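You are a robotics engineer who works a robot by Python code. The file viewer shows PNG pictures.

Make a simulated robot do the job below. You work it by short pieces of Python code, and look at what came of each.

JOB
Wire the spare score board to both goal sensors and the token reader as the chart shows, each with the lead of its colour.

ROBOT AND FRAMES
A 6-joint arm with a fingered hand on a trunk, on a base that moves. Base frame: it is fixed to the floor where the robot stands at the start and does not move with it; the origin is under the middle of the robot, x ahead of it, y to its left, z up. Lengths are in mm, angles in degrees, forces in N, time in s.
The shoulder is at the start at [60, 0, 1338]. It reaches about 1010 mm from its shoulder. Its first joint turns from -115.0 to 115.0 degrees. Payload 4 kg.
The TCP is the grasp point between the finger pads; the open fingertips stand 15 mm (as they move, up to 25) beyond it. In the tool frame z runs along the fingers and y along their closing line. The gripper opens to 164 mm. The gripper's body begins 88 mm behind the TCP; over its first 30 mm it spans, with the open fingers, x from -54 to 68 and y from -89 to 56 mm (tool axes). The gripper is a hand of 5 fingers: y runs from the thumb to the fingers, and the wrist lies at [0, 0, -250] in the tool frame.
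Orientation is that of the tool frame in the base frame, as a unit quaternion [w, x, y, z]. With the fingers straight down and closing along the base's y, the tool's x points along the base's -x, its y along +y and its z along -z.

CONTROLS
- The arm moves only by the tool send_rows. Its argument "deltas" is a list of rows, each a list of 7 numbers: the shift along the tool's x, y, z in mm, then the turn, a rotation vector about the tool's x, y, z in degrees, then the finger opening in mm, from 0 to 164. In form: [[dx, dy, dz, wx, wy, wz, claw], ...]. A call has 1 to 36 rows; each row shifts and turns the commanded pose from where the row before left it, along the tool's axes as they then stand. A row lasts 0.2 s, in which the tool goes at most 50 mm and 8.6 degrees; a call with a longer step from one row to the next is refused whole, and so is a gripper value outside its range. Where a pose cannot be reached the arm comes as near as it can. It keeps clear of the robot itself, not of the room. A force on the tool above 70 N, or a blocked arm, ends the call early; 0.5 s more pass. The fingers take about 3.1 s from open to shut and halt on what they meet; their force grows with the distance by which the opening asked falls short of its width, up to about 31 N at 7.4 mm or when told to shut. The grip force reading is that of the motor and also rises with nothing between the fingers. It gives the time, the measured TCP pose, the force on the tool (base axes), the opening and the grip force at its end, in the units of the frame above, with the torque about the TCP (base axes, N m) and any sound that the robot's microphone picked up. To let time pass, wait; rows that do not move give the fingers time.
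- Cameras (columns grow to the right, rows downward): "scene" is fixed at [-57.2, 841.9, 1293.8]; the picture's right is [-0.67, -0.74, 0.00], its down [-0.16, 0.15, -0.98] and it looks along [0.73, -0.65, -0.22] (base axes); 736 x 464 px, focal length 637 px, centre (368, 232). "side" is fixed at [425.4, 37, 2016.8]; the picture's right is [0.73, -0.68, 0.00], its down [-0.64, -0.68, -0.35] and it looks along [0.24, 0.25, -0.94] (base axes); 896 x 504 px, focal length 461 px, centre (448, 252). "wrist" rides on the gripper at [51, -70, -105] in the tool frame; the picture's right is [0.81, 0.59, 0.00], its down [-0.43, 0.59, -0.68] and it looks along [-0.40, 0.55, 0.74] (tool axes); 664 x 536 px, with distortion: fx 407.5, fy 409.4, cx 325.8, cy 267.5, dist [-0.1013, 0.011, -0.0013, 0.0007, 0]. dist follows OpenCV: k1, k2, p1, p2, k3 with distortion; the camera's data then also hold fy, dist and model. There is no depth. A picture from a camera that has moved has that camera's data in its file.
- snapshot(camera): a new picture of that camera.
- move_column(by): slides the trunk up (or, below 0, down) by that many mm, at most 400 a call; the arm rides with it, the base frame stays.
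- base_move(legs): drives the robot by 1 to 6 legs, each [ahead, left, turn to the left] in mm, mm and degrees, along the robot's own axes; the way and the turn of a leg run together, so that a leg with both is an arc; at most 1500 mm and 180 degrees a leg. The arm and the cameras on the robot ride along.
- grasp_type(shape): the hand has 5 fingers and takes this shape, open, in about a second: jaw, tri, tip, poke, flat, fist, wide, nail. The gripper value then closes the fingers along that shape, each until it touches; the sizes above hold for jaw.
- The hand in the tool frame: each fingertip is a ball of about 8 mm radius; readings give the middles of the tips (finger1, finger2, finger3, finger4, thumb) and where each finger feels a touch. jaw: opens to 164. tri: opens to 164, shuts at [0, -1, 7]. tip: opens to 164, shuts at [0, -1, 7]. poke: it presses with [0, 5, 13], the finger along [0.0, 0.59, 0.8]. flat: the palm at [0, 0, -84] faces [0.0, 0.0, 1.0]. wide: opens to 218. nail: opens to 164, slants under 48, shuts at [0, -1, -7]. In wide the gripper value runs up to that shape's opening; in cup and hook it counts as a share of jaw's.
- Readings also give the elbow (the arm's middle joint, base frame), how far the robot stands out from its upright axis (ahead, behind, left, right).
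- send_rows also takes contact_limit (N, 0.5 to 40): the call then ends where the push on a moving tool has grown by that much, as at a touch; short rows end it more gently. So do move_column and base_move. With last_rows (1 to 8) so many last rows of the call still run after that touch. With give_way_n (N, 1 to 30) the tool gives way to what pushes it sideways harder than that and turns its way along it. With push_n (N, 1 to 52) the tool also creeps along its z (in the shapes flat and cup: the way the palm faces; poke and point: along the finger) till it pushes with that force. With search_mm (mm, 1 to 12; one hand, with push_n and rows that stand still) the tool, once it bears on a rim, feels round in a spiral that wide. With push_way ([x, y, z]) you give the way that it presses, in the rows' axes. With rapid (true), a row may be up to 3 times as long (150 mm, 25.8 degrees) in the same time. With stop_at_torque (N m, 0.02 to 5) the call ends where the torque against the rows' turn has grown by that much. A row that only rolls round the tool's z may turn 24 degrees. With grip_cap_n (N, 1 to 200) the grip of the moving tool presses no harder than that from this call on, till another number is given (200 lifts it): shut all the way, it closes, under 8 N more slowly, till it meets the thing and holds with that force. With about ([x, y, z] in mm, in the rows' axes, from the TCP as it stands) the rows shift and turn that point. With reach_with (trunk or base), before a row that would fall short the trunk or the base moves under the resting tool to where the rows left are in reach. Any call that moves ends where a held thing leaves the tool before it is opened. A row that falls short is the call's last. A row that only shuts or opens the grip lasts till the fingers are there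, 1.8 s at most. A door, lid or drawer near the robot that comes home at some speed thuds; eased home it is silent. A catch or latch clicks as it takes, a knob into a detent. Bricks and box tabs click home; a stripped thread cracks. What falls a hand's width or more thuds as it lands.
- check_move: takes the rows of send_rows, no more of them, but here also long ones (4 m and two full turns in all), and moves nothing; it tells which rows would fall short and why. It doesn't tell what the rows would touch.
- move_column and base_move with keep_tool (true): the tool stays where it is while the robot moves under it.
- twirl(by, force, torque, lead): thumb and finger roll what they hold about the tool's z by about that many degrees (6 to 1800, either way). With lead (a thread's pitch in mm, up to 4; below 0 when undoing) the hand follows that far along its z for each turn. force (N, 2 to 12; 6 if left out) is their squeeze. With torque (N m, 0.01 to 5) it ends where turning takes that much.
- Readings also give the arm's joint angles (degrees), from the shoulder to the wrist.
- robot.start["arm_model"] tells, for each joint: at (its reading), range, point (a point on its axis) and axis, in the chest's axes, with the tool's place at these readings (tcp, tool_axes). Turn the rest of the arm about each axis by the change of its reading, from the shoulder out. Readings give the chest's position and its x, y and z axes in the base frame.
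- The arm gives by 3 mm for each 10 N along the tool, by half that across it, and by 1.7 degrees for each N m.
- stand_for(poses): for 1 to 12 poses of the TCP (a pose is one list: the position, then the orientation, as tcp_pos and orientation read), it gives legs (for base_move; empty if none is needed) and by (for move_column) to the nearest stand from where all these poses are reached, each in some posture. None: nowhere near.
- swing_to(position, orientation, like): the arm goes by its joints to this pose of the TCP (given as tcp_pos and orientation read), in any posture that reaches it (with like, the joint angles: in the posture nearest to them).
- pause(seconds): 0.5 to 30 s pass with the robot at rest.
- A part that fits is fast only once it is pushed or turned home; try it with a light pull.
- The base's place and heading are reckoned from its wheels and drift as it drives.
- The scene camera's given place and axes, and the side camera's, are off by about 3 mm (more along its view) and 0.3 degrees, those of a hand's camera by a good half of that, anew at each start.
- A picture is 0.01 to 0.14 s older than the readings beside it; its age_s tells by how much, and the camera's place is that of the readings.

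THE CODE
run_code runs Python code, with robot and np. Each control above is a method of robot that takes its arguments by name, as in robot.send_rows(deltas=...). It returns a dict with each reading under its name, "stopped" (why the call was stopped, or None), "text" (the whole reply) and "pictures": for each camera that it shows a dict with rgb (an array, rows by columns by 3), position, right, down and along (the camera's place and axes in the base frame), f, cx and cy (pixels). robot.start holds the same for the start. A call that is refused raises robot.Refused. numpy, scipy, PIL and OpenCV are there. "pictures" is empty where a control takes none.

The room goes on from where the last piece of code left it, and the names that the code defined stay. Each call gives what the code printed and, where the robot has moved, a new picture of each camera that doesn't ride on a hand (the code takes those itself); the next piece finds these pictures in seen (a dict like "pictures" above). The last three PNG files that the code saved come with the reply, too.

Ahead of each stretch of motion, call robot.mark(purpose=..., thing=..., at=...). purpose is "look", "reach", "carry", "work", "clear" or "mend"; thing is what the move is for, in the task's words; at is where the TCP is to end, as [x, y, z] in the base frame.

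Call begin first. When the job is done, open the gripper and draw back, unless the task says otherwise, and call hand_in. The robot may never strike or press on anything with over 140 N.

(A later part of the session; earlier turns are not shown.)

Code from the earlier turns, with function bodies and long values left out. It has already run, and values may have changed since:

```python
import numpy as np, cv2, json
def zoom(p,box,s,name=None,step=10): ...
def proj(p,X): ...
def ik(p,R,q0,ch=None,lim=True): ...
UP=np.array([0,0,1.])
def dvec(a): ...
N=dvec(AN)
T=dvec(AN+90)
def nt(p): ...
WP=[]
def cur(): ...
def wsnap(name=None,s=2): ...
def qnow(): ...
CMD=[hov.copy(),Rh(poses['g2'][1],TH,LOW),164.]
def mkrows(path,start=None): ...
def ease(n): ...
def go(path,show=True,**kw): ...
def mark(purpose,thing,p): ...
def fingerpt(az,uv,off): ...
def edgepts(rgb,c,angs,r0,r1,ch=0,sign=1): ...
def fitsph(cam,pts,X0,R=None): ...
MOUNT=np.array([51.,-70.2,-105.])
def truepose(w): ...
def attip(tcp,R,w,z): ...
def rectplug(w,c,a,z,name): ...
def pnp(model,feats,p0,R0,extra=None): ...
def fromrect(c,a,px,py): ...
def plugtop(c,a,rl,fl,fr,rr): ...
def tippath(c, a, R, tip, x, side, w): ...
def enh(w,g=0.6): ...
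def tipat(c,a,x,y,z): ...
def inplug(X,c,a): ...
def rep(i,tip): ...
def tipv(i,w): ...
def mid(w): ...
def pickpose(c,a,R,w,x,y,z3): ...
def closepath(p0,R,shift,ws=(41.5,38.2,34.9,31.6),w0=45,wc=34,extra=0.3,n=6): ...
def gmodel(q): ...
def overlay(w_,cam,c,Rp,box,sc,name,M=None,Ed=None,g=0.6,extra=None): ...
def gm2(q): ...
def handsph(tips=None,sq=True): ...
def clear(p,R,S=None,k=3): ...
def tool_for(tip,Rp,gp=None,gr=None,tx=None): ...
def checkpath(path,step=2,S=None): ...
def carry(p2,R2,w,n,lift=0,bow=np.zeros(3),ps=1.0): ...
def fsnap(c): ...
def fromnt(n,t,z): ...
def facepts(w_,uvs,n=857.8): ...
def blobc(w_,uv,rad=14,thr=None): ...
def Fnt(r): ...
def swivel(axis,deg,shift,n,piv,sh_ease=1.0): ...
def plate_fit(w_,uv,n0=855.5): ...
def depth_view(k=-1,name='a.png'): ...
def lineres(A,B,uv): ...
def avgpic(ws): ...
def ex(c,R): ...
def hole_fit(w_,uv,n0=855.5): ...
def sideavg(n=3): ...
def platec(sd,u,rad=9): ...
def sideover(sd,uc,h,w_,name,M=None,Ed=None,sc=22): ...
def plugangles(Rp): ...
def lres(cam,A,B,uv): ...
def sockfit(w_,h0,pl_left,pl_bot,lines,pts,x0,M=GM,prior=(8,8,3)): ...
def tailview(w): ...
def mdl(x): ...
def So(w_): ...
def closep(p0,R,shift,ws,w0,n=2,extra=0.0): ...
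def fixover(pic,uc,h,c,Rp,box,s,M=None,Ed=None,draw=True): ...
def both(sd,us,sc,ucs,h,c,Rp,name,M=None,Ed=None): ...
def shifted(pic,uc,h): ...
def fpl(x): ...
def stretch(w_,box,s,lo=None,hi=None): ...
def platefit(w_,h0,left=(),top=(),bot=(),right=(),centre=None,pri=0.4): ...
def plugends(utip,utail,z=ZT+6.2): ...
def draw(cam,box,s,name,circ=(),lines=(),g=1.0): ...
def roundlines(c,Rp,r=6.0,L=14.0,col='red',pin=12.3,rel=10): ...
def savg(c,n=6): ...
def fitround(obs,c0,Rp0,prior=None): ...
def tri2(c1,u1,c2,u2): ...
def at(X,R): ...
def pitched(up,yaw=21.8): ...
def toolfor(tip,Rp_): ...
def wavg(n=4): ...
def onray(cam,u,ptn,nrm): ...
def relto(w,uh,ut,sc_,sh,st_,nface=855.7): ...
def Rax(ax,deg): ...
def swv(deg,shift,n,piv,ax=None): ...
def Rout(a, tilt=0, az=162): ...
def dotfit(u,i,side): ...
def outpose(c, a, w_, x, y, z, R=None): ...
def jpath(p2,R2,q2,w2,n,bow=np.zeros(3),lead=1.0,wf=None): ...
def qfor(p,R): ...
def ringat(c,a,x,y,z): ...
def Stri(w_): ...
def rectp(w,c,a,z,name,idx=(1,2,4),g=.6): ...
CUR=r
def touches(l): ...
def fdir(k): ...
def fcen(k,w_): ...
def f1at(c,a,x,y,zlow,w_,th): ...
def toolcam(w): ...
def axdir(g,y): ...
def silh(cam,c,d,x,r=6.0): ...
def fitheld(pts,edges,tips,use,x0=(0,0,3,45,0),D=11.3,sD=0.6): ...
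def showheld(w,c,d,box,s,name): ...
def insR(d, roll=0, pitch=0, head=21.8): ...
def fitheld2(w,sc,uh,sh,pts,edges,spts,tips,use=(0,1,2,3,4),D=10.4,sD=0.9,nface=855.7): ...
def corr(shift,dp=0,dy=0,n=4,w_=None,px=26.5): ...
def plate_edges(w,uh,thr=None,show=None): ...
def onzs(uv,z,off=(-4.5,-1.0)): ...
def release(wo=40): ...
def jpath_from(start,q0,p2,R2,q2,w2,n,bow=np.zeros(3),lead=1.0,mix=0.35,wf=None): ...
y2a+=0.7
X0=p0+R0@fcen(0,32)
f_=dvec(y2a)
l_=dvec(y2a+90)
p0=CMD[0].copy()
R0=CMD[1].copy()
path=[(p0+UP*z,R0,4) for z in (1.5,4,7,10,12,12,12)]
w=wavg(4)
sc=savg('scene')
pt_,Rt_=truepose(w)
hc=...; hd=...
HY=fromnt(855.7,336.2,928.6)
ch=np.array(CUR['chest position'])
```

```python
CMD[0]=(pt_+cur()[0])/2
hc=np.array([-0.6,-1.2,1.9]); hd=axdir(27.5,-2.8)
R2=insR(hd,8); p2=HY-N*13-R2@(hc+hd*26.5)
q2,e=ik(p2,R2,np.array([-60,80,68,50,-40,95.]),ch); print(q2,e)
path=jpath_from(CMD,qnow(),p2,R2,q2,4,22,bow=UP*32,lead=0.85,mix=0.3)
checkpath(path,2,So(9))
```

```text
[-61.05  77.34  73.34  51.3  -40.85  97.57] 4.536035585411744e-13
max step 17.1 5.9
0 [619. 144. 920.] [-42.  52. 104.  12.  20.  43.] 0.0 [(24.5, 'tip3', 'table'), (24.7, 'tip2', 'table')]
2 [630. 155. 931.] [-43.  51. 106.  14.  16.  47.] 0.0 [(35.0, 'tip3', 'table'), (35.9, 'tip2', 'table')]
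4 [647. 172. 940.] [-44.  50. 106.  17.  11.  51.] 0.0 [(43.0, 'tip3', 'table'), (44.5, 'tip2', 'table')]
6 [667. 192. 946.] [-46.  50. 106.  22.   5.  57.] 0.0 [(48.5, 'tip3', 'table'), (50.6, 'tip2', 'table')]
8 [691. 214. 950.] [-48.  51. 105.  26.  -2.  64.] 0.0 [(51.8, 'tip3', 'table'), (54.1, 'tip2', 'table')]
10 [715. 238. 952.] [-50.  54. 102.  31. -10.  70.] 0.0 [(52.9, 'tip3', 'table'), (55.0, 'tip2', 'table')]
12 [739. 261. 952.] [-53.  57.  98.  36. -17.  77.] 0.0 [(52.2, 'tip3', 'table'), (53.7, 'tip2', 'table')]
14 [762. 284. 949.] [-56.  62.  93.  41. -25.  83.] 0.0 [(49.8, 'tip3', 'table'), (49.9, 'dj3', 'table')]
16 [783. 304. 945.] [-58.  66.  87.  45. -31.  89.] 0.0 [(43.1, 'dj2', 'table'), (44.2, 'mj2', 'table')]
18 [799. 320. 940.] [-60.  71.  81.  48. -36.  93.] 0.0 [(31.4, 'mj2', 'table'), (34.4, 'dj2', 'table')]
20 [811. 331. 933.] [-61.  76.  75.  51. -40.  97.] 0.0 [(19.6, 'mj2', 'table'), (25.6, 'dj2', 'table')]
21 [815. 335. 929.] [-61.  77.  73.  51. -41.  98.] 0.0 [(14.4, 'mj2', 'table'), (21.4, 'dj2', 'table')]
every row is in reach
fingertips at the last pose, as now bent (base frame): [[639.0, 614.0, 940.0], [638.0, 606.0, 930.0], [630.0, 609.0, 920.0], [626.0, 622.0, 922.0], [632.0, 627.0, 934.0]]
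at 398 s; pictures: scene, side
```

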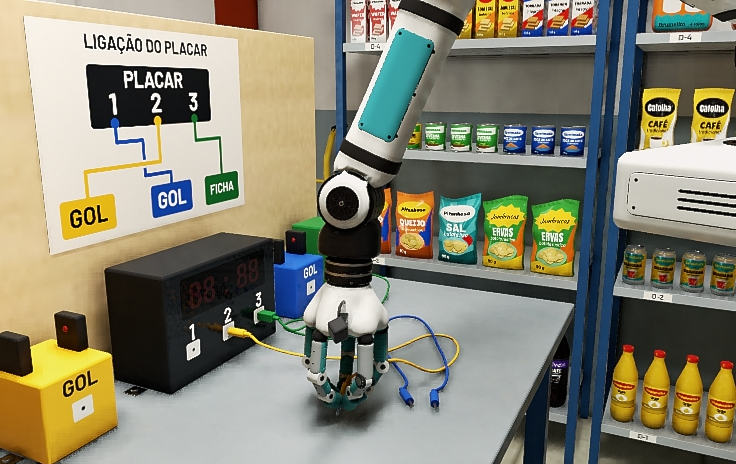

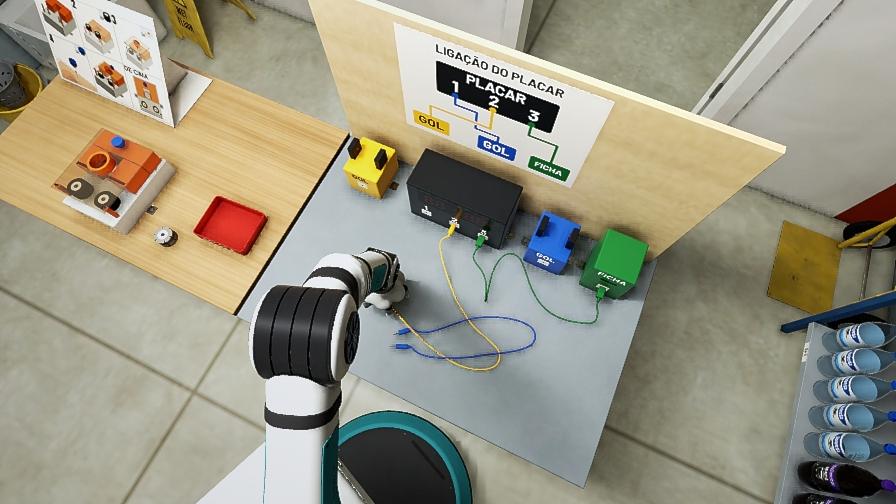

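```python
mark('carry','second yellow lead plug to the yellow goal sensor',p2)
r=go(path)
w=wsnap(); w=wavg(4); zoom(enh(w,.7),(250,110,400,330),5,'w.png')
sc=savg('scene'); zoom(enh(sc,.8),(60,375,150,440),12,'sc.png',5)
TC=toolcam(w); pt_,Rt_=truepose(w)
print('pred wrist tip',proj(TC,hc+hd*26.5),'hole',proj(w,HY),'scene rear',proj(sc,pt_+Rt_@(hc-hd*14))+[-4.8,-0.9])
```

```text
t 402.6 tcp [630.6, 614.0, 928.0] nt [813.52 335.91 928.  ] F [0.6, -0.4, -0.7] M [0.0, -0.02, 0.0] w 22.5 gf 12.6 stop None
  q [-61.1, 77.1, 0.0, 73.7, 50.8, -40.9, 98.1] chest [90.6, 4.7, 1338.2]
  err [-1.38  0.7  -1.34] [ 0.15 -0.08  0.44] tips [[12.5, -4.3, 2.3], [6.9, 8.4, 1.9], [-5.7, 8.6, 1.9], [-10.5, -3.5, 3.4], [0.3, -13.0, 3.4]]
  >> touch: [[8.4, -2.6, 3.3], [2.7, 4.8, 3.2], [-2.6, 5.0, 0.6], [-5.5, -2.4, 1.8], [1.1, -8.7, 4.4]]
  >> joints allow a turn about the tool's z of: [70.0, -270.0]
wrist pic 124
pred wrist tip [339.48 176.55] hole [352.71 144.82] scene rear [116.47 419.7 ]
at 403 s; pictures: scene, side, w.png, sc.png
```

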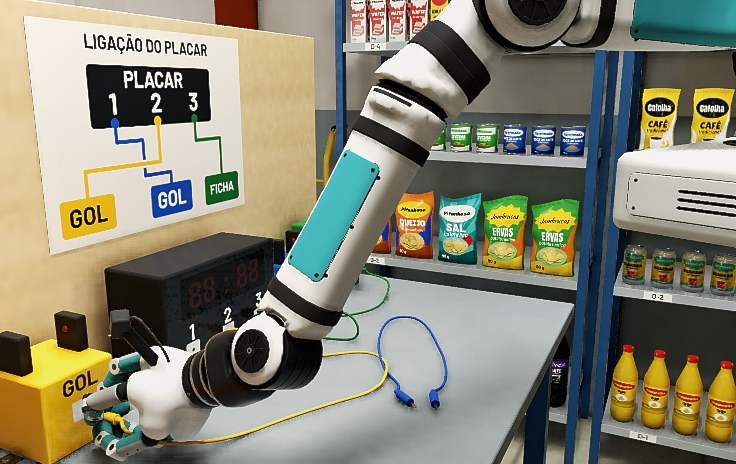

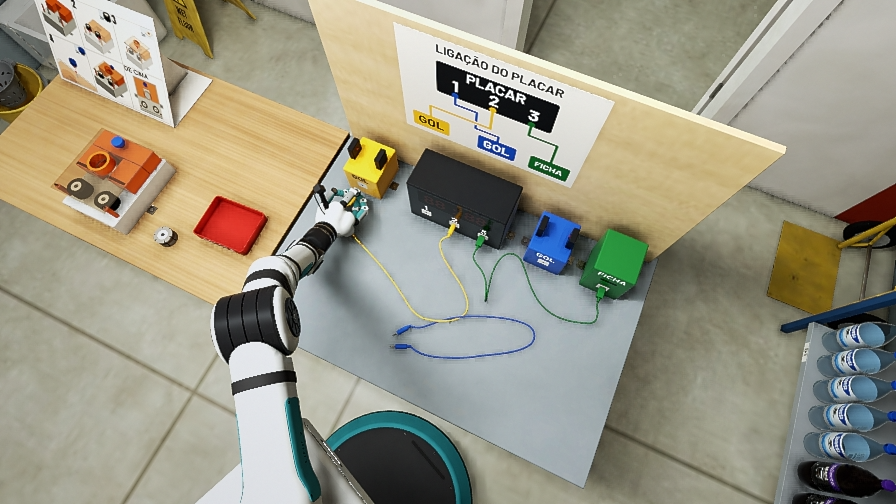

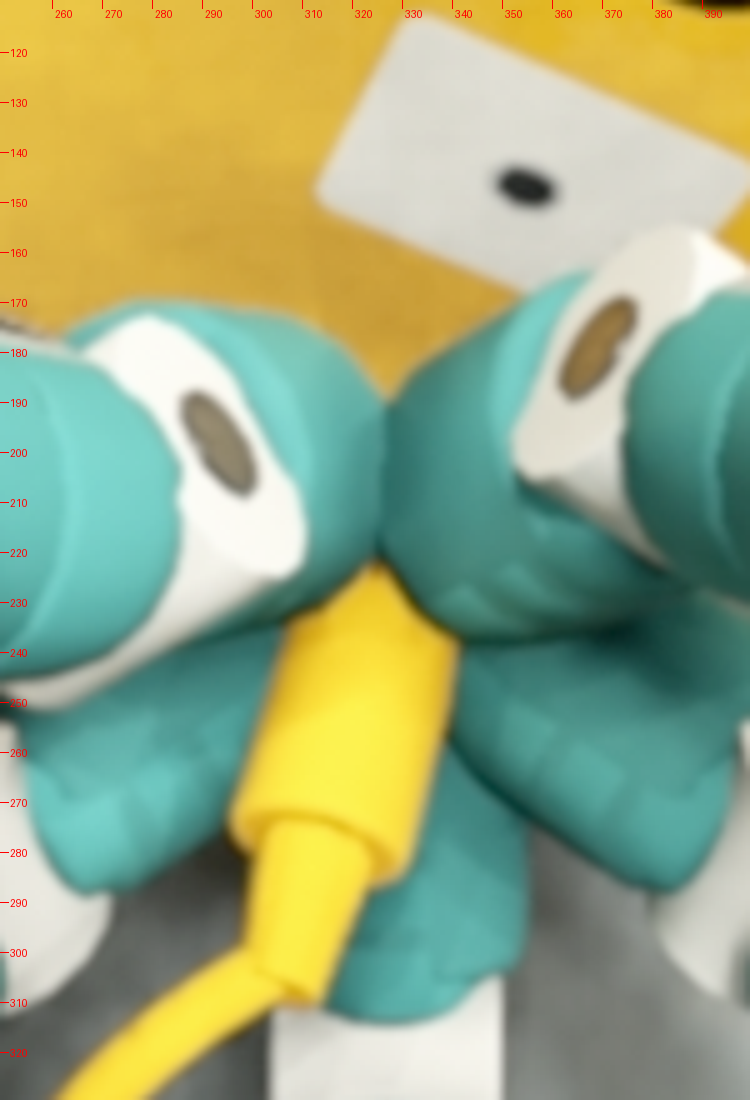

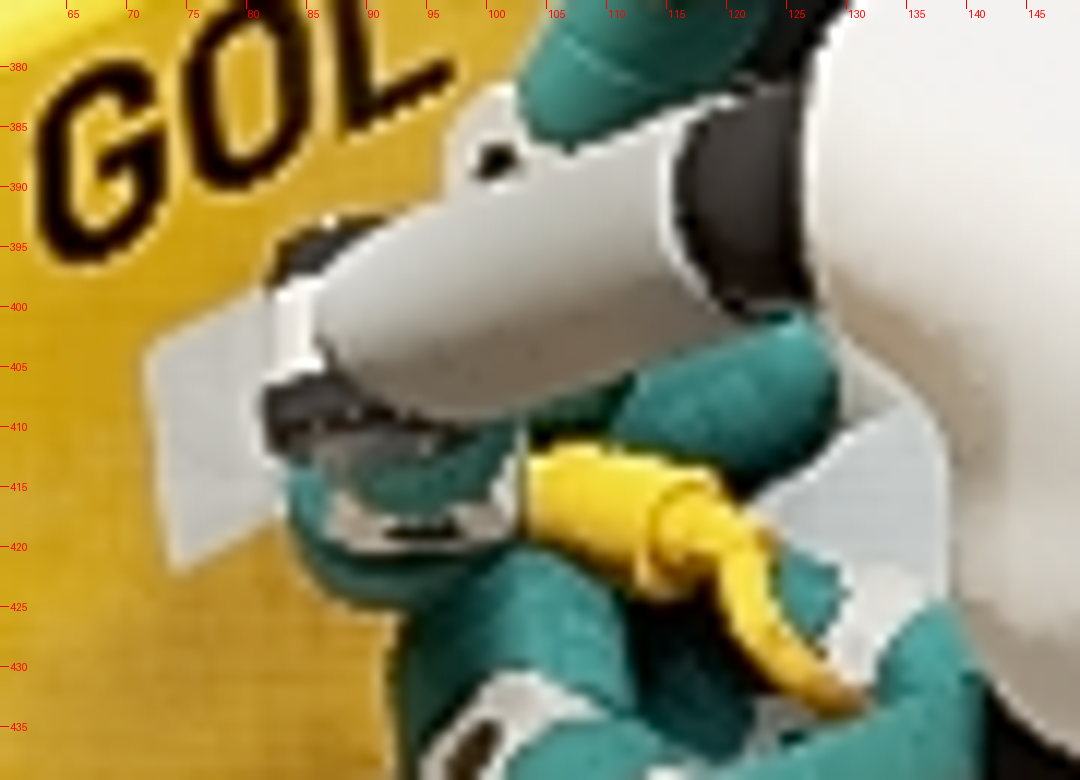

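```python
def platescale(w,uh,nf):
    Hh=onray(w,np.array(uh),N*nf,N)
    sat=w['rgb'][...,2].astype(float)
    def prof(dirv,offv):
        s=np.arange(8,18,0.05); vals=[]
        for o in offv:
            uv=proj(w,Hh+o+s[:,None]*dirv).astype(np.float32)
            vals.append(np.stack([cv2.remap(w['rgb'][...,k].astype(np.float32),uv[:,0][None],uv[:,1][None],cv2.INTER_LINEAR)[0] for k in range(3)],1))
        v=np.mean(vals,0); a=v[:30].mean(0); b=v[-30:].mean(0); f=(v-b)@(a-b)/((a-b)@(a-b))
        return round(float(s[np.argmax(f<0.5)]),2)
    return nt(Hh),'left',prof(T,[UP*k for k in(-4,0,4)]),'bottom',prof(-UP,[T*k for k in(3,6,8)]),'top',prof(UP,[T*k for k in(3,6,8)]),'right',prof(-T,[UP*k for k in(5,7)])
print(platescale(WP[113],(350.7,146.7),854.7)); print(platescale(WP[114],(340.2,167.8),854.7))
print(platescale(w,(354.7,146.8),855.7))
for nf in (854,855,856,857):
    print(nf); _=fitheld2(w,sc,(354.7,146.8),(82.8,407.5),[(-14,(313.8,278.3),1),(-24,(307,303.5),1.5)],[(296,271),(306.3,237),(332.5,277),(341,241)],[(-14,(116.2,419.2),.5),(-24,(121.6,421),.9)],CUR['fingertips'],nface=nf,D=10.6)
```

```text
(array([854.7 ,  64.92, 928.29]), 'left', 14.15, 'bottom', 11.9, 'top', 11.35, 'right', 14.2)
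(array([854.7 ,  66.24, 928.79]), 'left', 14.05, 'bottom', 11.4, 'top', 11.35, 'right', 14.2)
(array([855.7 , 335.13, 928.06]), 'left', 14.1, 'bottom', 11.95, 'top', 12.35, 'right', 14.2)
854
c [-0.08 -1.29  1.21] gamma,yaw [23.19 -1.06] sd [0.36 0.36 0.44 2.25 1.4 ] 
res [-0.1 -0.6 -0.5  1.8 -0.1  0.6 -0.9 -0.9 -1.8  0.3  0.1 -0.3  1.   1.4  0.5  0.2  0.8]
tips along plug [6.1, 1.9, -2.8, -1.5, 3.8]
hole [854.   335.59 930.07] offs [-6.1   0.19] tip-hole [-13.23   1.36  -4.4 ] pitch -4.5 yaw -0.3
855
c [ 0.01 -1.29  1.65] gamma,yaw [25.7  -2.17] sd [0.36 0.37 0.43 2.33 1.44] 
res [-0.1 -0.9 -0.6  1.8 -0.1  0.6 -0.6 -0.9 -1.4 -0.   0.4 -0.1  0.8  1.4  0.2  0.1  0.7]
tips along plug [6.1, 1.3, -3.7, -2.3, 3.7]
hole [855.   335.32 928.88] offs [-5.78 -0.45] tip-hole [-13.73   1.84  -2.1 ] pitch -1.8 yaw 0.2
856
c [ 0.11 -1.3   2.03] gamma,yaw [28.25 -3.29] sd [0.36 0.37 0.42 2.4  1.48] 
res [-0.1 -1.1 -0.7  1.8 -0.2  0.6 -0.4 -0.9 -0.9 -0.3  0.8  0.1  0.6  1.3 -0.1 -0.1  0.7]
tips along plug [6.2, 0.9, -4.6, -2.9, 3.6]
hole [856.   335.05 927.7 ] offs [-5.46 -1.09] tip-hole [-14.34   2.32   0.26] pitch 0.9 yaw 0.7
857
c [ 0.2  -1.32  2.36] gamma,yaw [30.83 -4.4 ] sd [0.36 0.38 0.41 2.45 1.5 ] 
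res [-0.1 -1.4 -0.7  1.8 -0.2  0.6 -0.2 -0.8 -0.5 -0.7  1.1  0.3  0.4  1.3 -0.4 -0.2  0.6]
tips along plug [6.3, 0.5, -5.4, -3.6, 3.6]
hole [857.   334.78 926.51] offs [-5.15 -1.73] tip-hole [-15.06   2.81   2.64] pitch 3.7 yaw 1.2
at 403 s; pictures: none, as the robot has not moved
```

```python
hc=np.array([0.08,-1.3,1.9]); hd=axdir(27.5,-2.9)
path=corr((11.0,-2.2,0.4),0,-0.5,5,w_=0.5)
path+=[path[-1]]
mark('carry','second yellow lead plug to the yellow goal sensor',path[-1][0])
r=go(path,contact_limit=4,grip_cap_n=20)
w=wsnap(); w=wavg(4); zoom(enh(w,.7),(280,130,400,320),6,'w.png')
sc=savg('scene'); zoom(enh(sc,.8),(60,375,150,440),12,'sc.png',5)
TC=toolcam(w); pt_,Rt_=truepose(w)
print('pred wrist tip',proj(TC,hc+hd*26.5),'hole',proj(w,HY),'scene rear',proj(sc,pt_+Rt_@(hc-hd*14))+[-4.8,-0.9])
```

```text
t 404.0 tcp [642.4, 615.8, 930.2] nt [825.15 333.19 930.2 ] F [0.3, 0.1, 0.5] M [0.0, 0.0, 0.01] w 21.8 gf 13.9 stop None
  q [-60.4, 77.8, 0.0, 71.6, 51.9, -39.9, 96.4] chest [90.7, 4.7, 1338.2]
  err [-0.51  0.23  0.46] [0.04 0.11 0.4 ] tips [[10.9, -3.6, 2.3], [6.9, 7.0, 3.6], [-6.6, 9.0, 2.9], [-10.5, -3.5, 3.4], [0.3, -13.0, 3.4]]
  >> touch: [[8.1, -2.4, 4.4], [4.1, 4.0, 3.0], [-3.0, 3.7, 0.7], [-6.4, -3.0, 1.9], [0.6, -7.1, 4.1]]
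  >> joints allow a turn about the tool's z of: [70.0, -260.0]
wrist pic 125
pred wrist tip [340.75 175.34] hole [341.14 165.68] scene rear [110.69 416.02]
at 404 s; pictures: scene, side, w.png, sc.png
```

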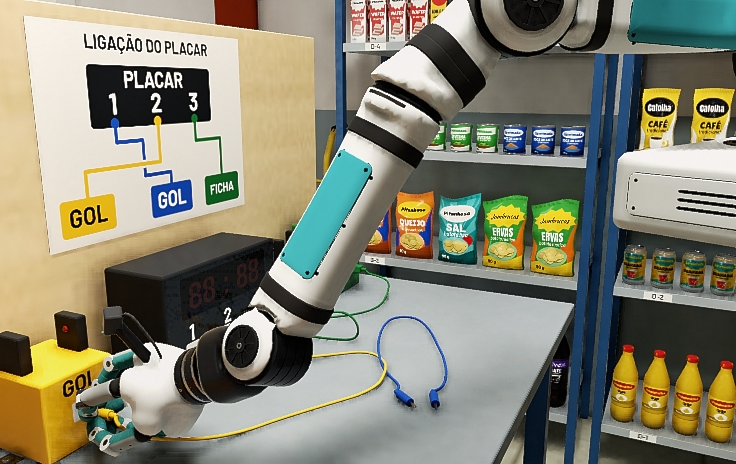

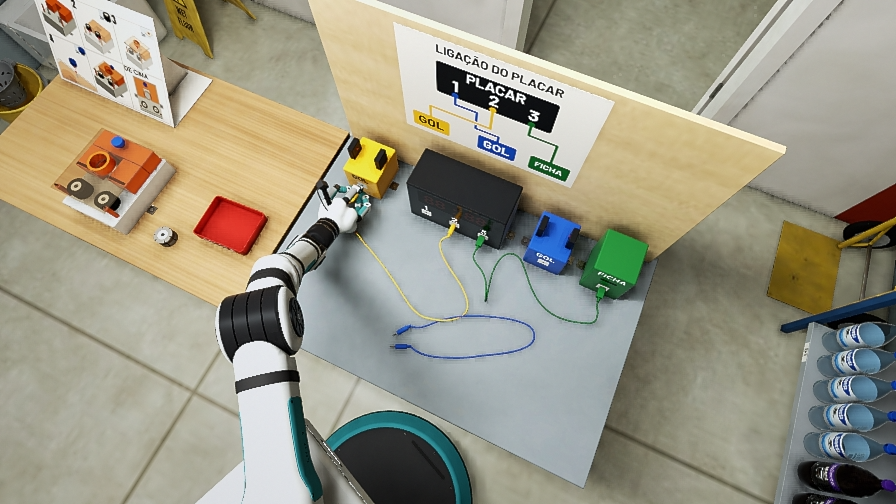

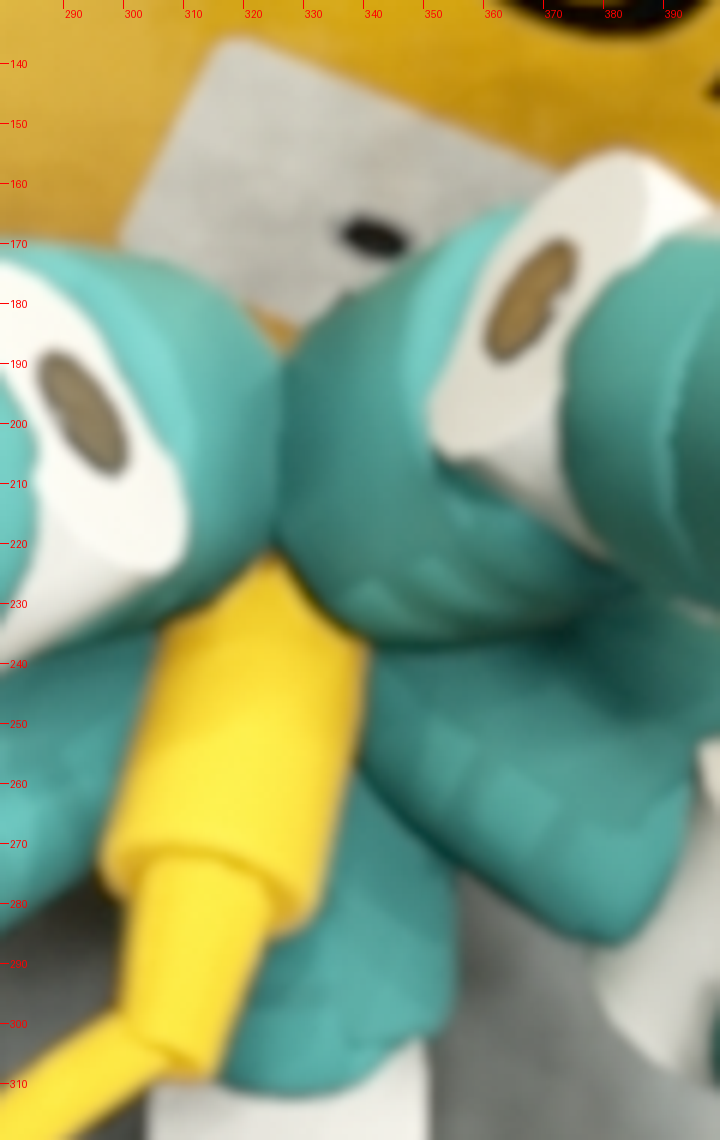

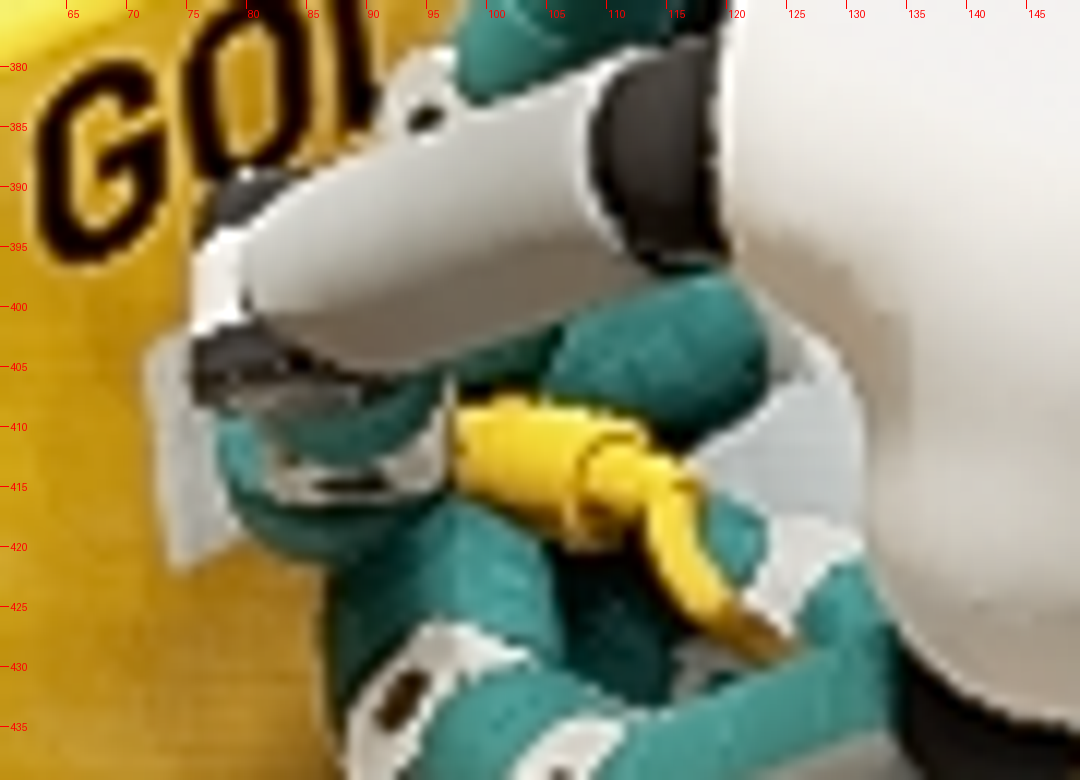

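```python
print(platescale(w,(342.2,169),855.7))
for nf in (854.5,855.5,856.5):
    print(nf); _=fitheld2(w,sc,(342.2,169),(82.8,407.5),[(-14,(314.4,277),1),(-24,(307.7,302),1.5),(24.8,(338.3,181.8),1.3)],[(296.5,270),(306.3,237),(333,276),(341,241)],[(-14,(110,415.2),.5),(-24,(115.3,416.6),.9)],CUR['fingertips'],nface=nf,D=10.4)
```

```text
(array([855.7 , 335.15, 927.02]), 'left', 14.15, 'bottom', 12.5, 'top', 12.4, 'right', 13.95)
854.5
c [-0.1  -1.13  2.21] gamma,yaw [23.17 -1.58] sd [0.23 0.28 0.43 1.06 0.75] 
res [-0.  -1.  -0.3  1.6 -0.3  0.3 -0.2  0.7 -0.6 -0.6 -1.4  0.6  0.3  0.2 -0.1  0.1  1.3  0.1  1.3]
tips along plug [4.5, 2.6, -3.2, -2.4, 3.0]
hole [854.5  335.5  928.64] offs [-5.97 -0.81] tip-hole [-2.13 -0.43 -3.27] pitch -4.6 yaw -0.3
855.5
c [-0.27 -0.9   2.62] gamma,yaw [23.94 -1.82] sd [0.23 0.28 0.43 1.08 0.76] 
res [-0.1 -1.  -0.4  1.6 -0.1 -0.  -0.1  0.6 -0.4 -0.5 -0.9 -0.1  0.6 -0.   0.3  0.1  0.9 -0.2  1.6]
tips along plug [4.3, 2.4, -3.7, -2.7, 2.8]
hole [855.5  335.21 927.29] offs [-5.69 -1.57] tip-hole [-2.86 -0.2  -1.98] pitch -3.8 yaw -0.2
856.5
c [-0.44 -0.68  3.02] gamma,yaw [24.73 -2.07] sd [0.23 0.28 0.42 1.1  0.76] 
res [-0.3 -1.  -0.6  1.6  0.1 -0.4 -0.1  0.6 -0.2 -0.4 -0.4 -0.8  0.9 -0.3  0.6  0.   0.4 -0.5  1.8]
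tips along plug [4.2, 2.1, -4.1, -3.1, 2.6]
hole [856.5  334.92 925.93] offs [-5.4  -2.33] tip-hole [-3.59  0.04 -0.66] pitch -3.0 yaw -0.2
at 404 s; pictures: none, as the robot has not moved
```

```python
hc=np.array([-0.3,-0.85,2.7]); hd=axdir(24.2,-1.9)
path=corr((1.0,0.15,1.8),3.4,0.2,3)
pe,Re,_=path[-1]
path+=[(pe+N*k,Re,0.5) for k in np.arange(1.2,15,1.2)]
print(clear(path[-1][0],Re,So(9),5))
mark('work','second yellow lead plug into the yellow goal sensor',path[-1][0])
n0=nt(CMD[0]+CMD[1]@(hc+hd*26.5))[0]
r=go(path,contact_limit=5); Fnt(r); print('advance',nt(CMD[0]+CMD[1]@(hc+hd*26.5))[0]-n0)
w=wsnap(); w=wavg(4); zoom(enh(w,.7),(280,130,400,320),6,'w.png')
sc=savg('scene'); zoom(enh(sc,.8),(60,375,150,440),12,'sc.png',5)
```

```text
[(-2.0, 'tip0', 'yellow'), (1.0, 'tip4', 'yellow'), (2.0, 'tip1', 'yellow'), (4.7, 'dj0', 'yellow'), (6.9, 'tip3', 'yellow')]
t 406.9 tcp [650.4, 618.0, 930.6] nt [833.39 332.27 930.6 ] F [0.4, 0.1, 1.6] M [-0.04, -0.03, 0.02] w 20.8 gf 19.6 stop stopped in row 12: the force on the tool changed by as much as was asked; the commanded pose now lies on the row's line, as far along as the tool got
  q [-60.3, 80.0, 0.0, 69.3, 49.5, -43.1, 98.1] chest [90.6, 4.7, 1338.2]
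  err [-6.69 -3.3   0.78] [ 0.27 -0.11  0.26] tips [[11.3, -4.0, 2.7], [5.5, 7.5, 2.3], [-5.2, 8.2, 1.7], [-10.5, -3.5, 3.4], [0.3, -13.0, 3.4]]
  >> touch: [[6.8, -3.4, 5.5], [4.4, 3.0, 2.6], [-3.3, 3.8, 0.7], [-5.4, -3.5, 2.2], [0.3, -8.8, 4.4]]
  >> joints allow a turn about the tool's z of: [70.0, -270.0]
  >> stopped in row 12: the force on the tool changed by as much as was asked; the commanded pose now lies on the row's line, as far along as the tool got
F nt [ 0.41 -0.06  1.6 ] M nt [-0.05 -0.01  0.02]
advance 7.959304156081998
wrist pic 126
at 407 s; pictures: scene, side, w.png, sc.png
```

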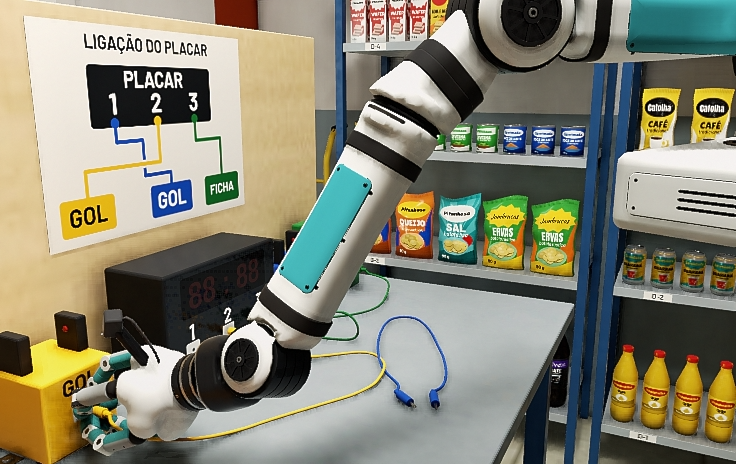

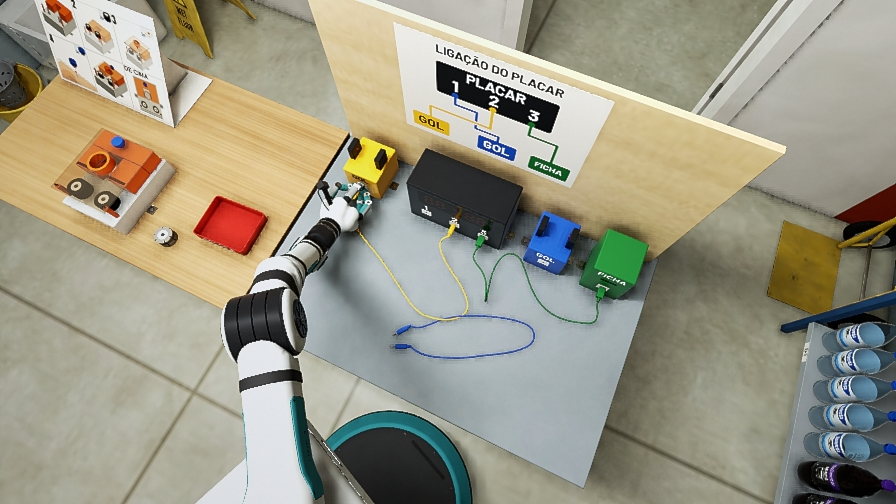

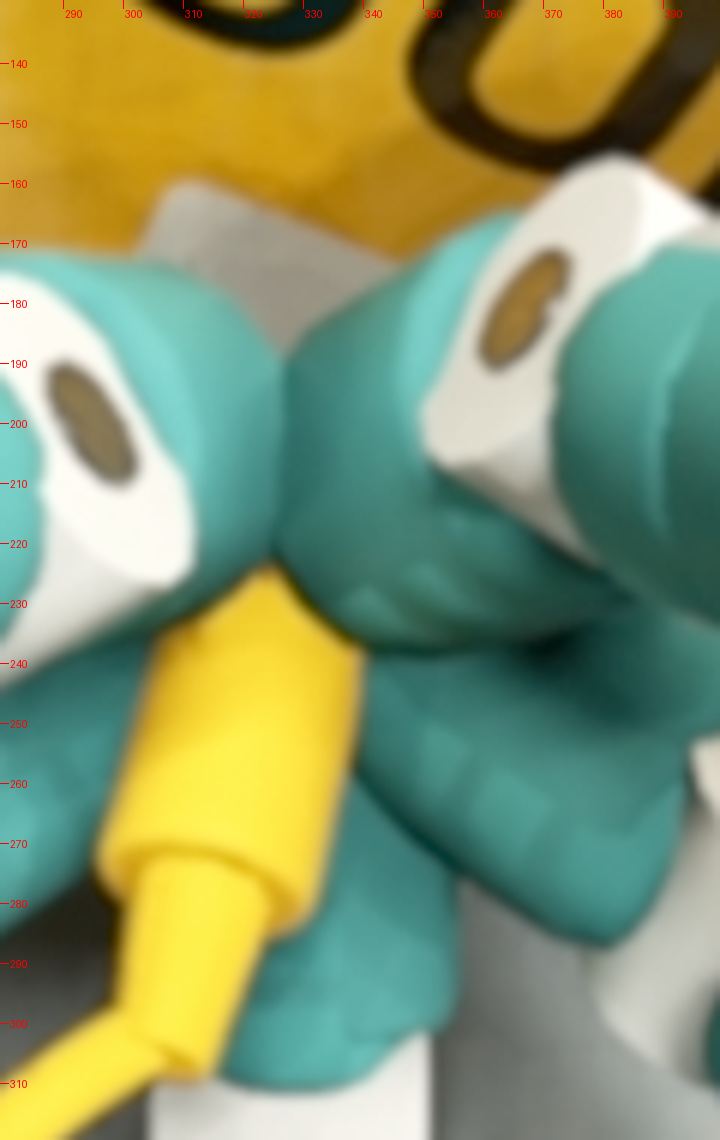

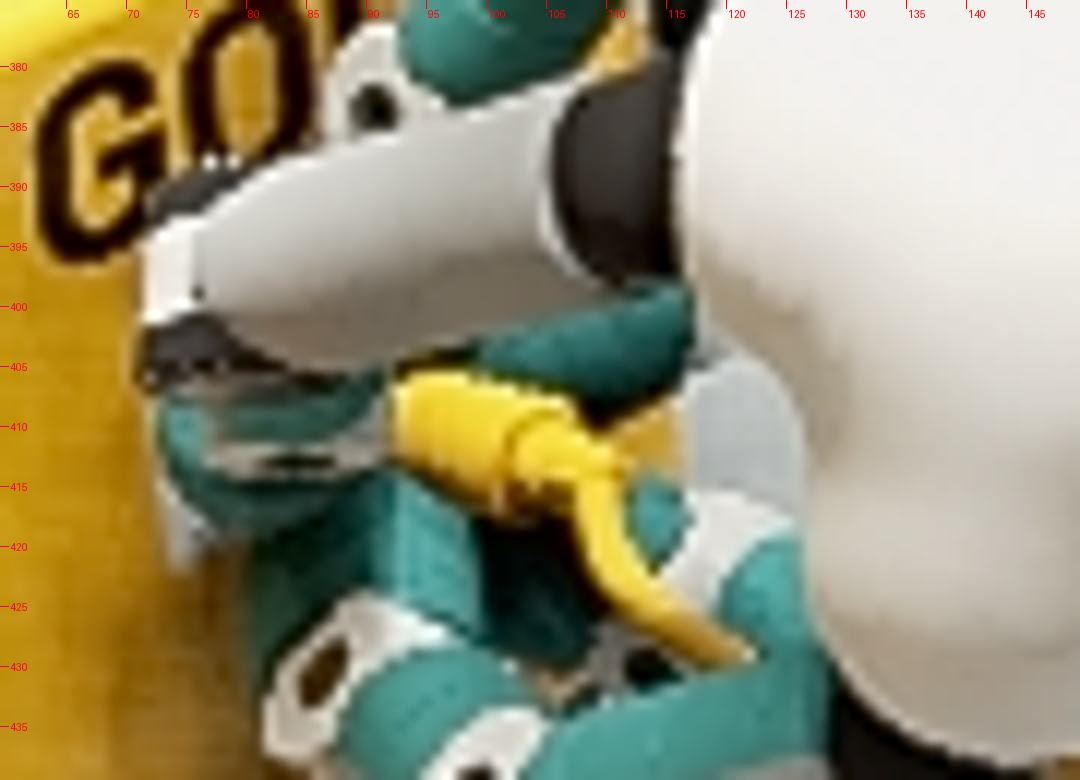

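```python
p0=CMD[0].copy(); Re=CMD[1].copy(); n0=nt(p0)[0]
path=[(p0+UP*0.5+N*k,Re,0.5) for k in np.arange(1.5,16.6,1.5)]
mark('work','second yellow lead plug into the yellow goal sensor',p0+N*7)
r=go(path,contact_limit=18); Fnt(r); print('advance',nt(cur()[0])[0]-n0)
w=wsnap(); w=wavg(4); zoom(enh(w,.7),(280,130,400,320),6,'w.png')
sc=savg('scene'); zoom(enh(sc,.8),(60,375,150,440),12,'sc.png',5)
```

```text
t 409.8 tcp [655.3, 622.4, 930.2] nt [839.58 334.53 930.2 ] F [-5.7, -0.9, 2.9] M [0.02, -0.11, 0.06] w 19.1 gf 20.2 stop stopped in row 11: the force on the tool changed by as much as was asked; the commanded pose now lies on the row's line, as far along as the tool got
  q [-59.9, 80.5, 0.0, 68.0, 49.0, -42.3, 97.4] chest [90.6, 4.5, 1337.5]
  err [-10.42  -1.73  -0.9 ] [-0.22 -0.12  0.38] tips [[11.1, -3.4, 2.9], [5.4, 7.6, 2.9], [-4.8, 9.4, 3.8], [-10.5, -3.5, 3.4], [0.8, -12.4, 4.1]]
  >> touch: [[6.4, -2.0, 5.8], [3.5, 3.9, 3.0], [-2.1, 4.8, 2.4], [-5.9, -1.8, 1.5], [0.9, -8.2, 6.5]]
  >> joints allow a turn about the tool's z of: [70.0, -270.0]
  >> stopped in row 11: the force on the tool changed by as much as was asked; the commanded pose now lies on the row's line, as far along as the tool got
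F nt [-5.63  1.28  2.9 ] M nt [-0.02 -0.11  0.06]
advance 6.183599028137337
wrist pic 127
at 410 s; pictures: scene, side, w.png, sc.png
```

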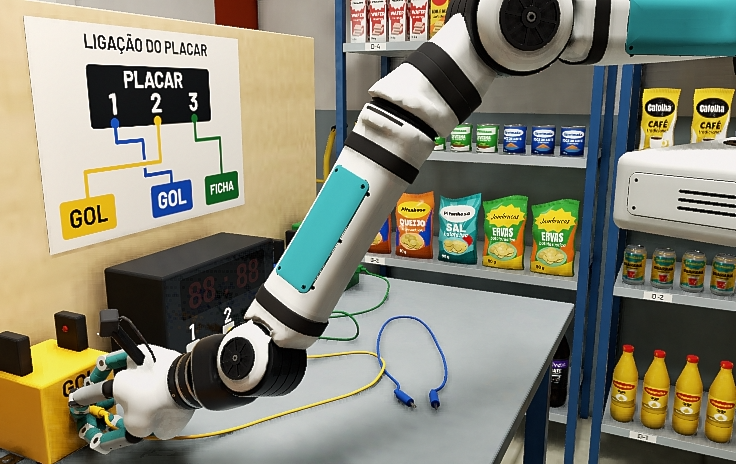

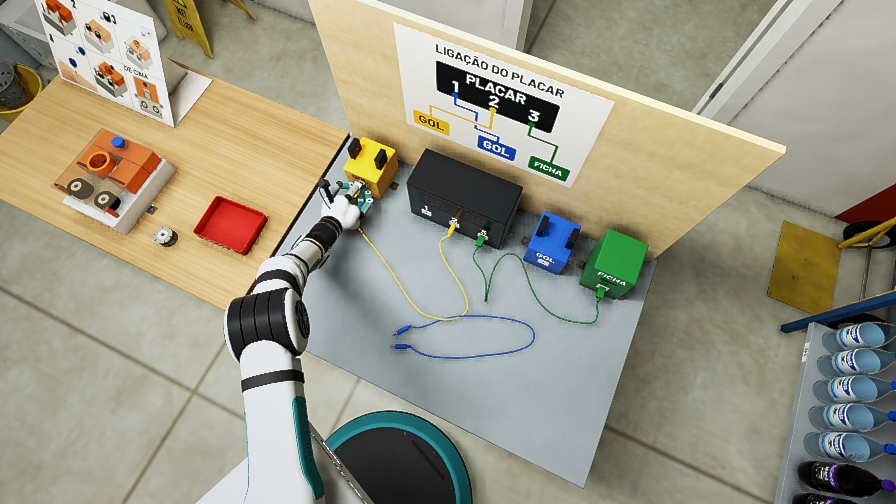

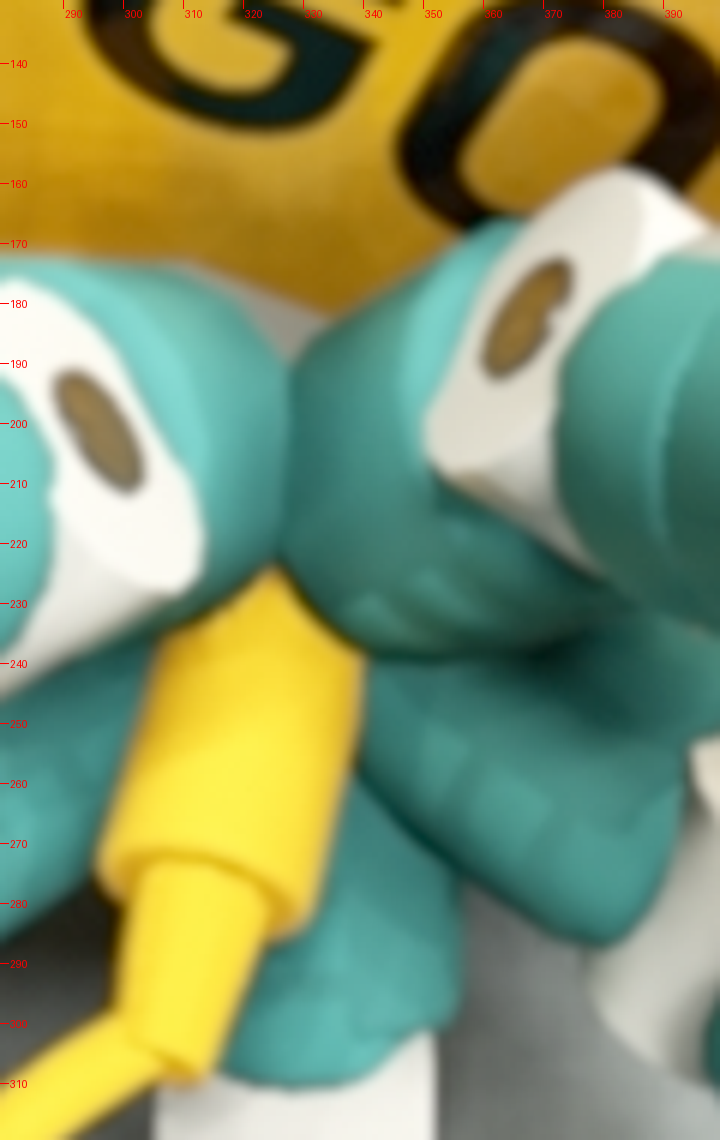

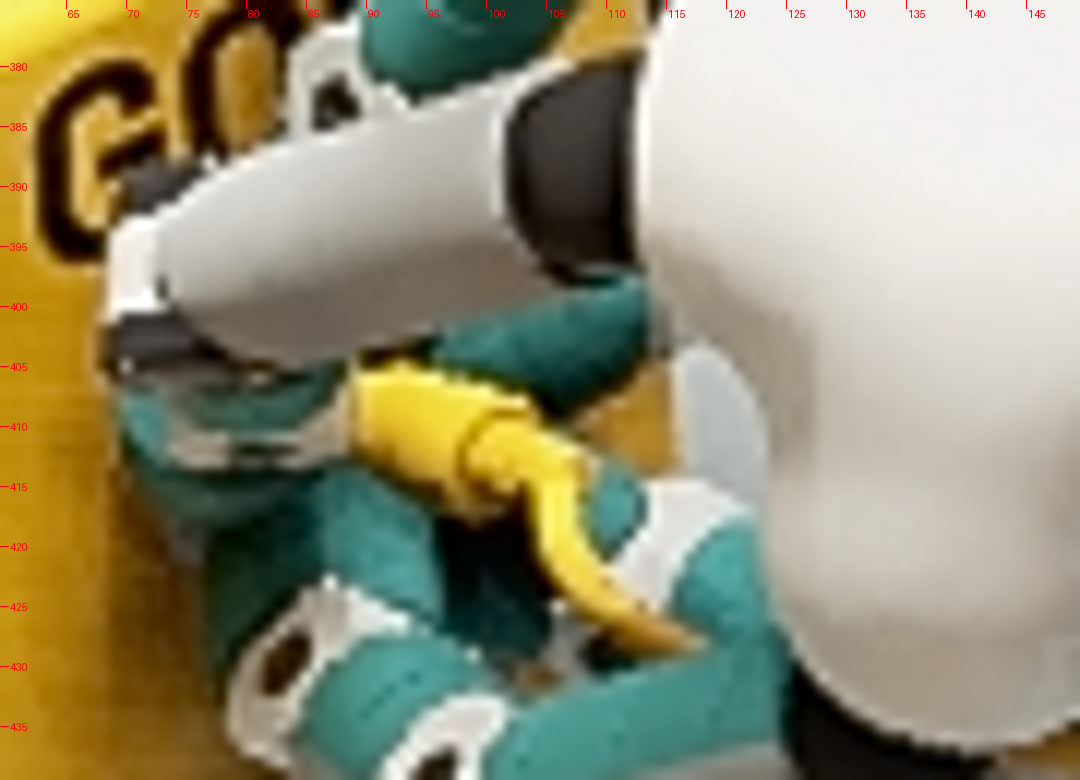

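```python
p0=CMD[0].copy(); Re=CMD[1].copy(); n0=nt(p0)[0]
path=[(p0+UP*min(1.1,0.5*k)+T*0.3+N*k,Re,0.5) for k in np.arange(1,7.1,1.0)]
mark('work','second yellow lead plug into the yellow goal sensor',p0+N*1.5)
r=go(path,contact_limit=19); Fnt(r); print('advance',nt(cur()[0])[0]-n0)
sc=savg('scene'); zoom(enh(sc,.8),(60,375,150,440),12,'sc.png',5)
```

```text
t 411.5 tcp [655.5, 622.9, 930.5] nt [839.95 334.92 930.5 ] F [-15.9, -6.2, 1.7] M [0.03, -0.14, 0.07] w 19.4 gf 20.0 stop None
  q [-59.8, 80.9, 0.0, 67.1, 49.9, -42.0, 96.4] chest [89.5, 3.2, 1337.5]
  err [-6.19 -2.38 -0.8 ] [-0.32  0.07 -0.16] tips [[10.8, -2.6, 3.0], [5.4, 7.6, 2.9], [-4.8, 9.4, 3.8], [-10.7, -3.4, 3.3], [0.6, -12.2, 2.2]]
  >> touch: [[6.8, -2.0, 4.3], [2.6, 4.0, 2.0], [-2.7, 4.6, 2.5], [-5.3, -1.7, 1.9], [1.6, -8.6, 6.5]]
  >> joints allow a turn about the tool's z of: [70.0, -260.0]
F nt [-17.07   0.15   1.7 ] M nt [-0.02 -0.14  0.07]
advance 0.37138108315139107
at 412 s; pictures: scene, side, sc.png
```

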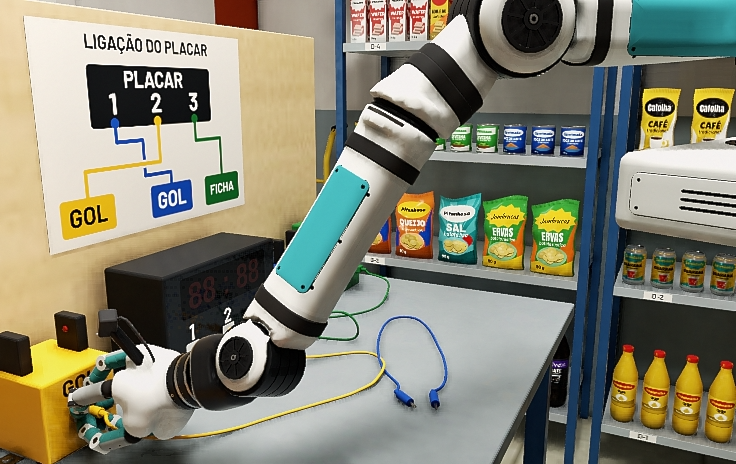

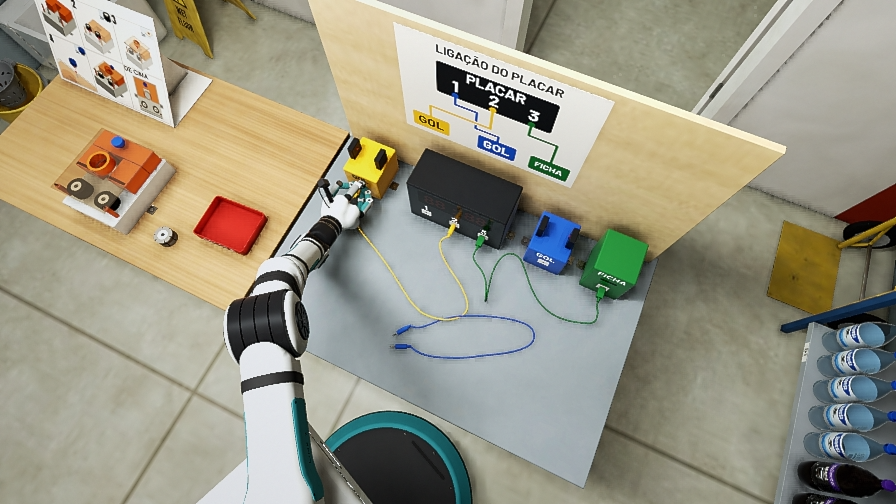

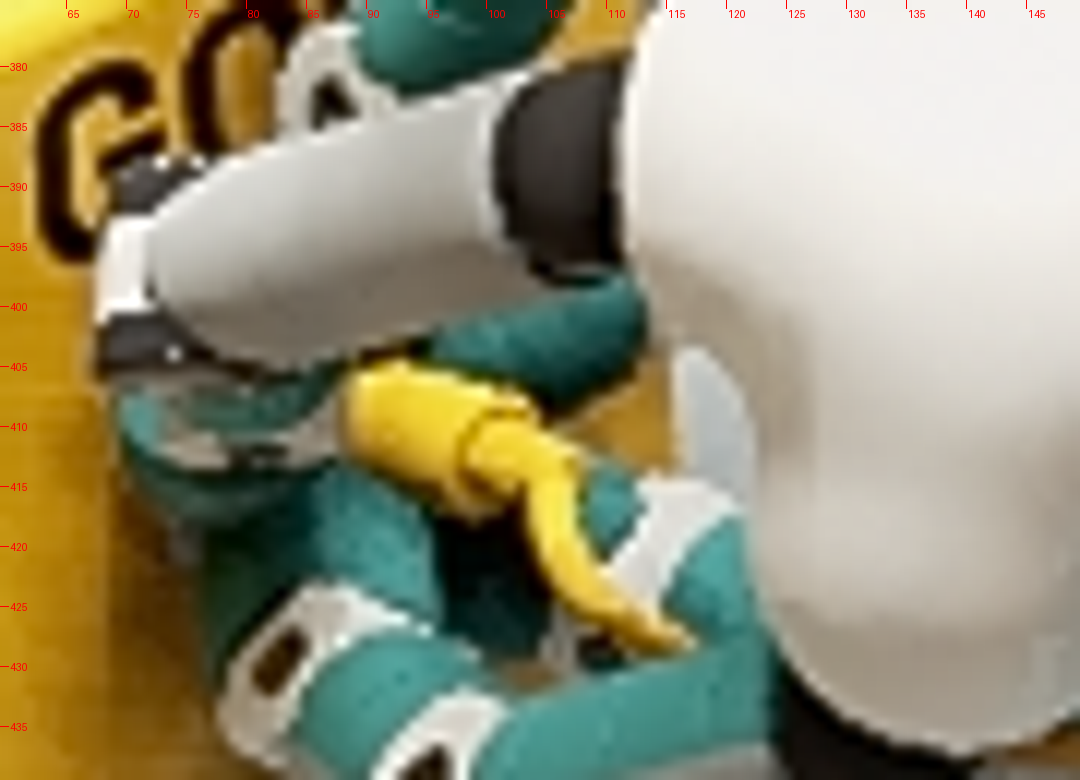

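```python
offs=np.array([82.8,407.5])-proj(sc,HY)
for d_ in (24,26,28,30): print(d_,proj(sc,HY-N*d_)+offs,proj(sc,HY-N*(d_+10))+offs)
w=wsnap(); w=wavg(4); zoom(enh(w,.7),(280,130,400,320),6,'w.png')
print(CUR['fingertips'],touches(CUR))
```

```text
24 [ 97.5  412.01] [103.74 413.93]
26 [ 98.74 412.39] [105.   414.32]
28 [ 99.98 412.78] [106.26 414.7 ]
30 [101.23 413.16] [107.52 415.09]
wrist pic 128
[[10.8, -2.6, 3.0], [5.4, 7.6, 2.9], [-4.8, 9.4, 3.8], [-10.7, -3.4, 3.3], [0.6, -12.2, 2.2]] [[6.8, -2.0, 4.3], [2.6, 4.0, 2.0], [-2.7, 4.6, 2.5], [-5.3, -1.7, 1.9], [1.6, -8.6, 6.5]]
at 412 s; pictures: w.png
```

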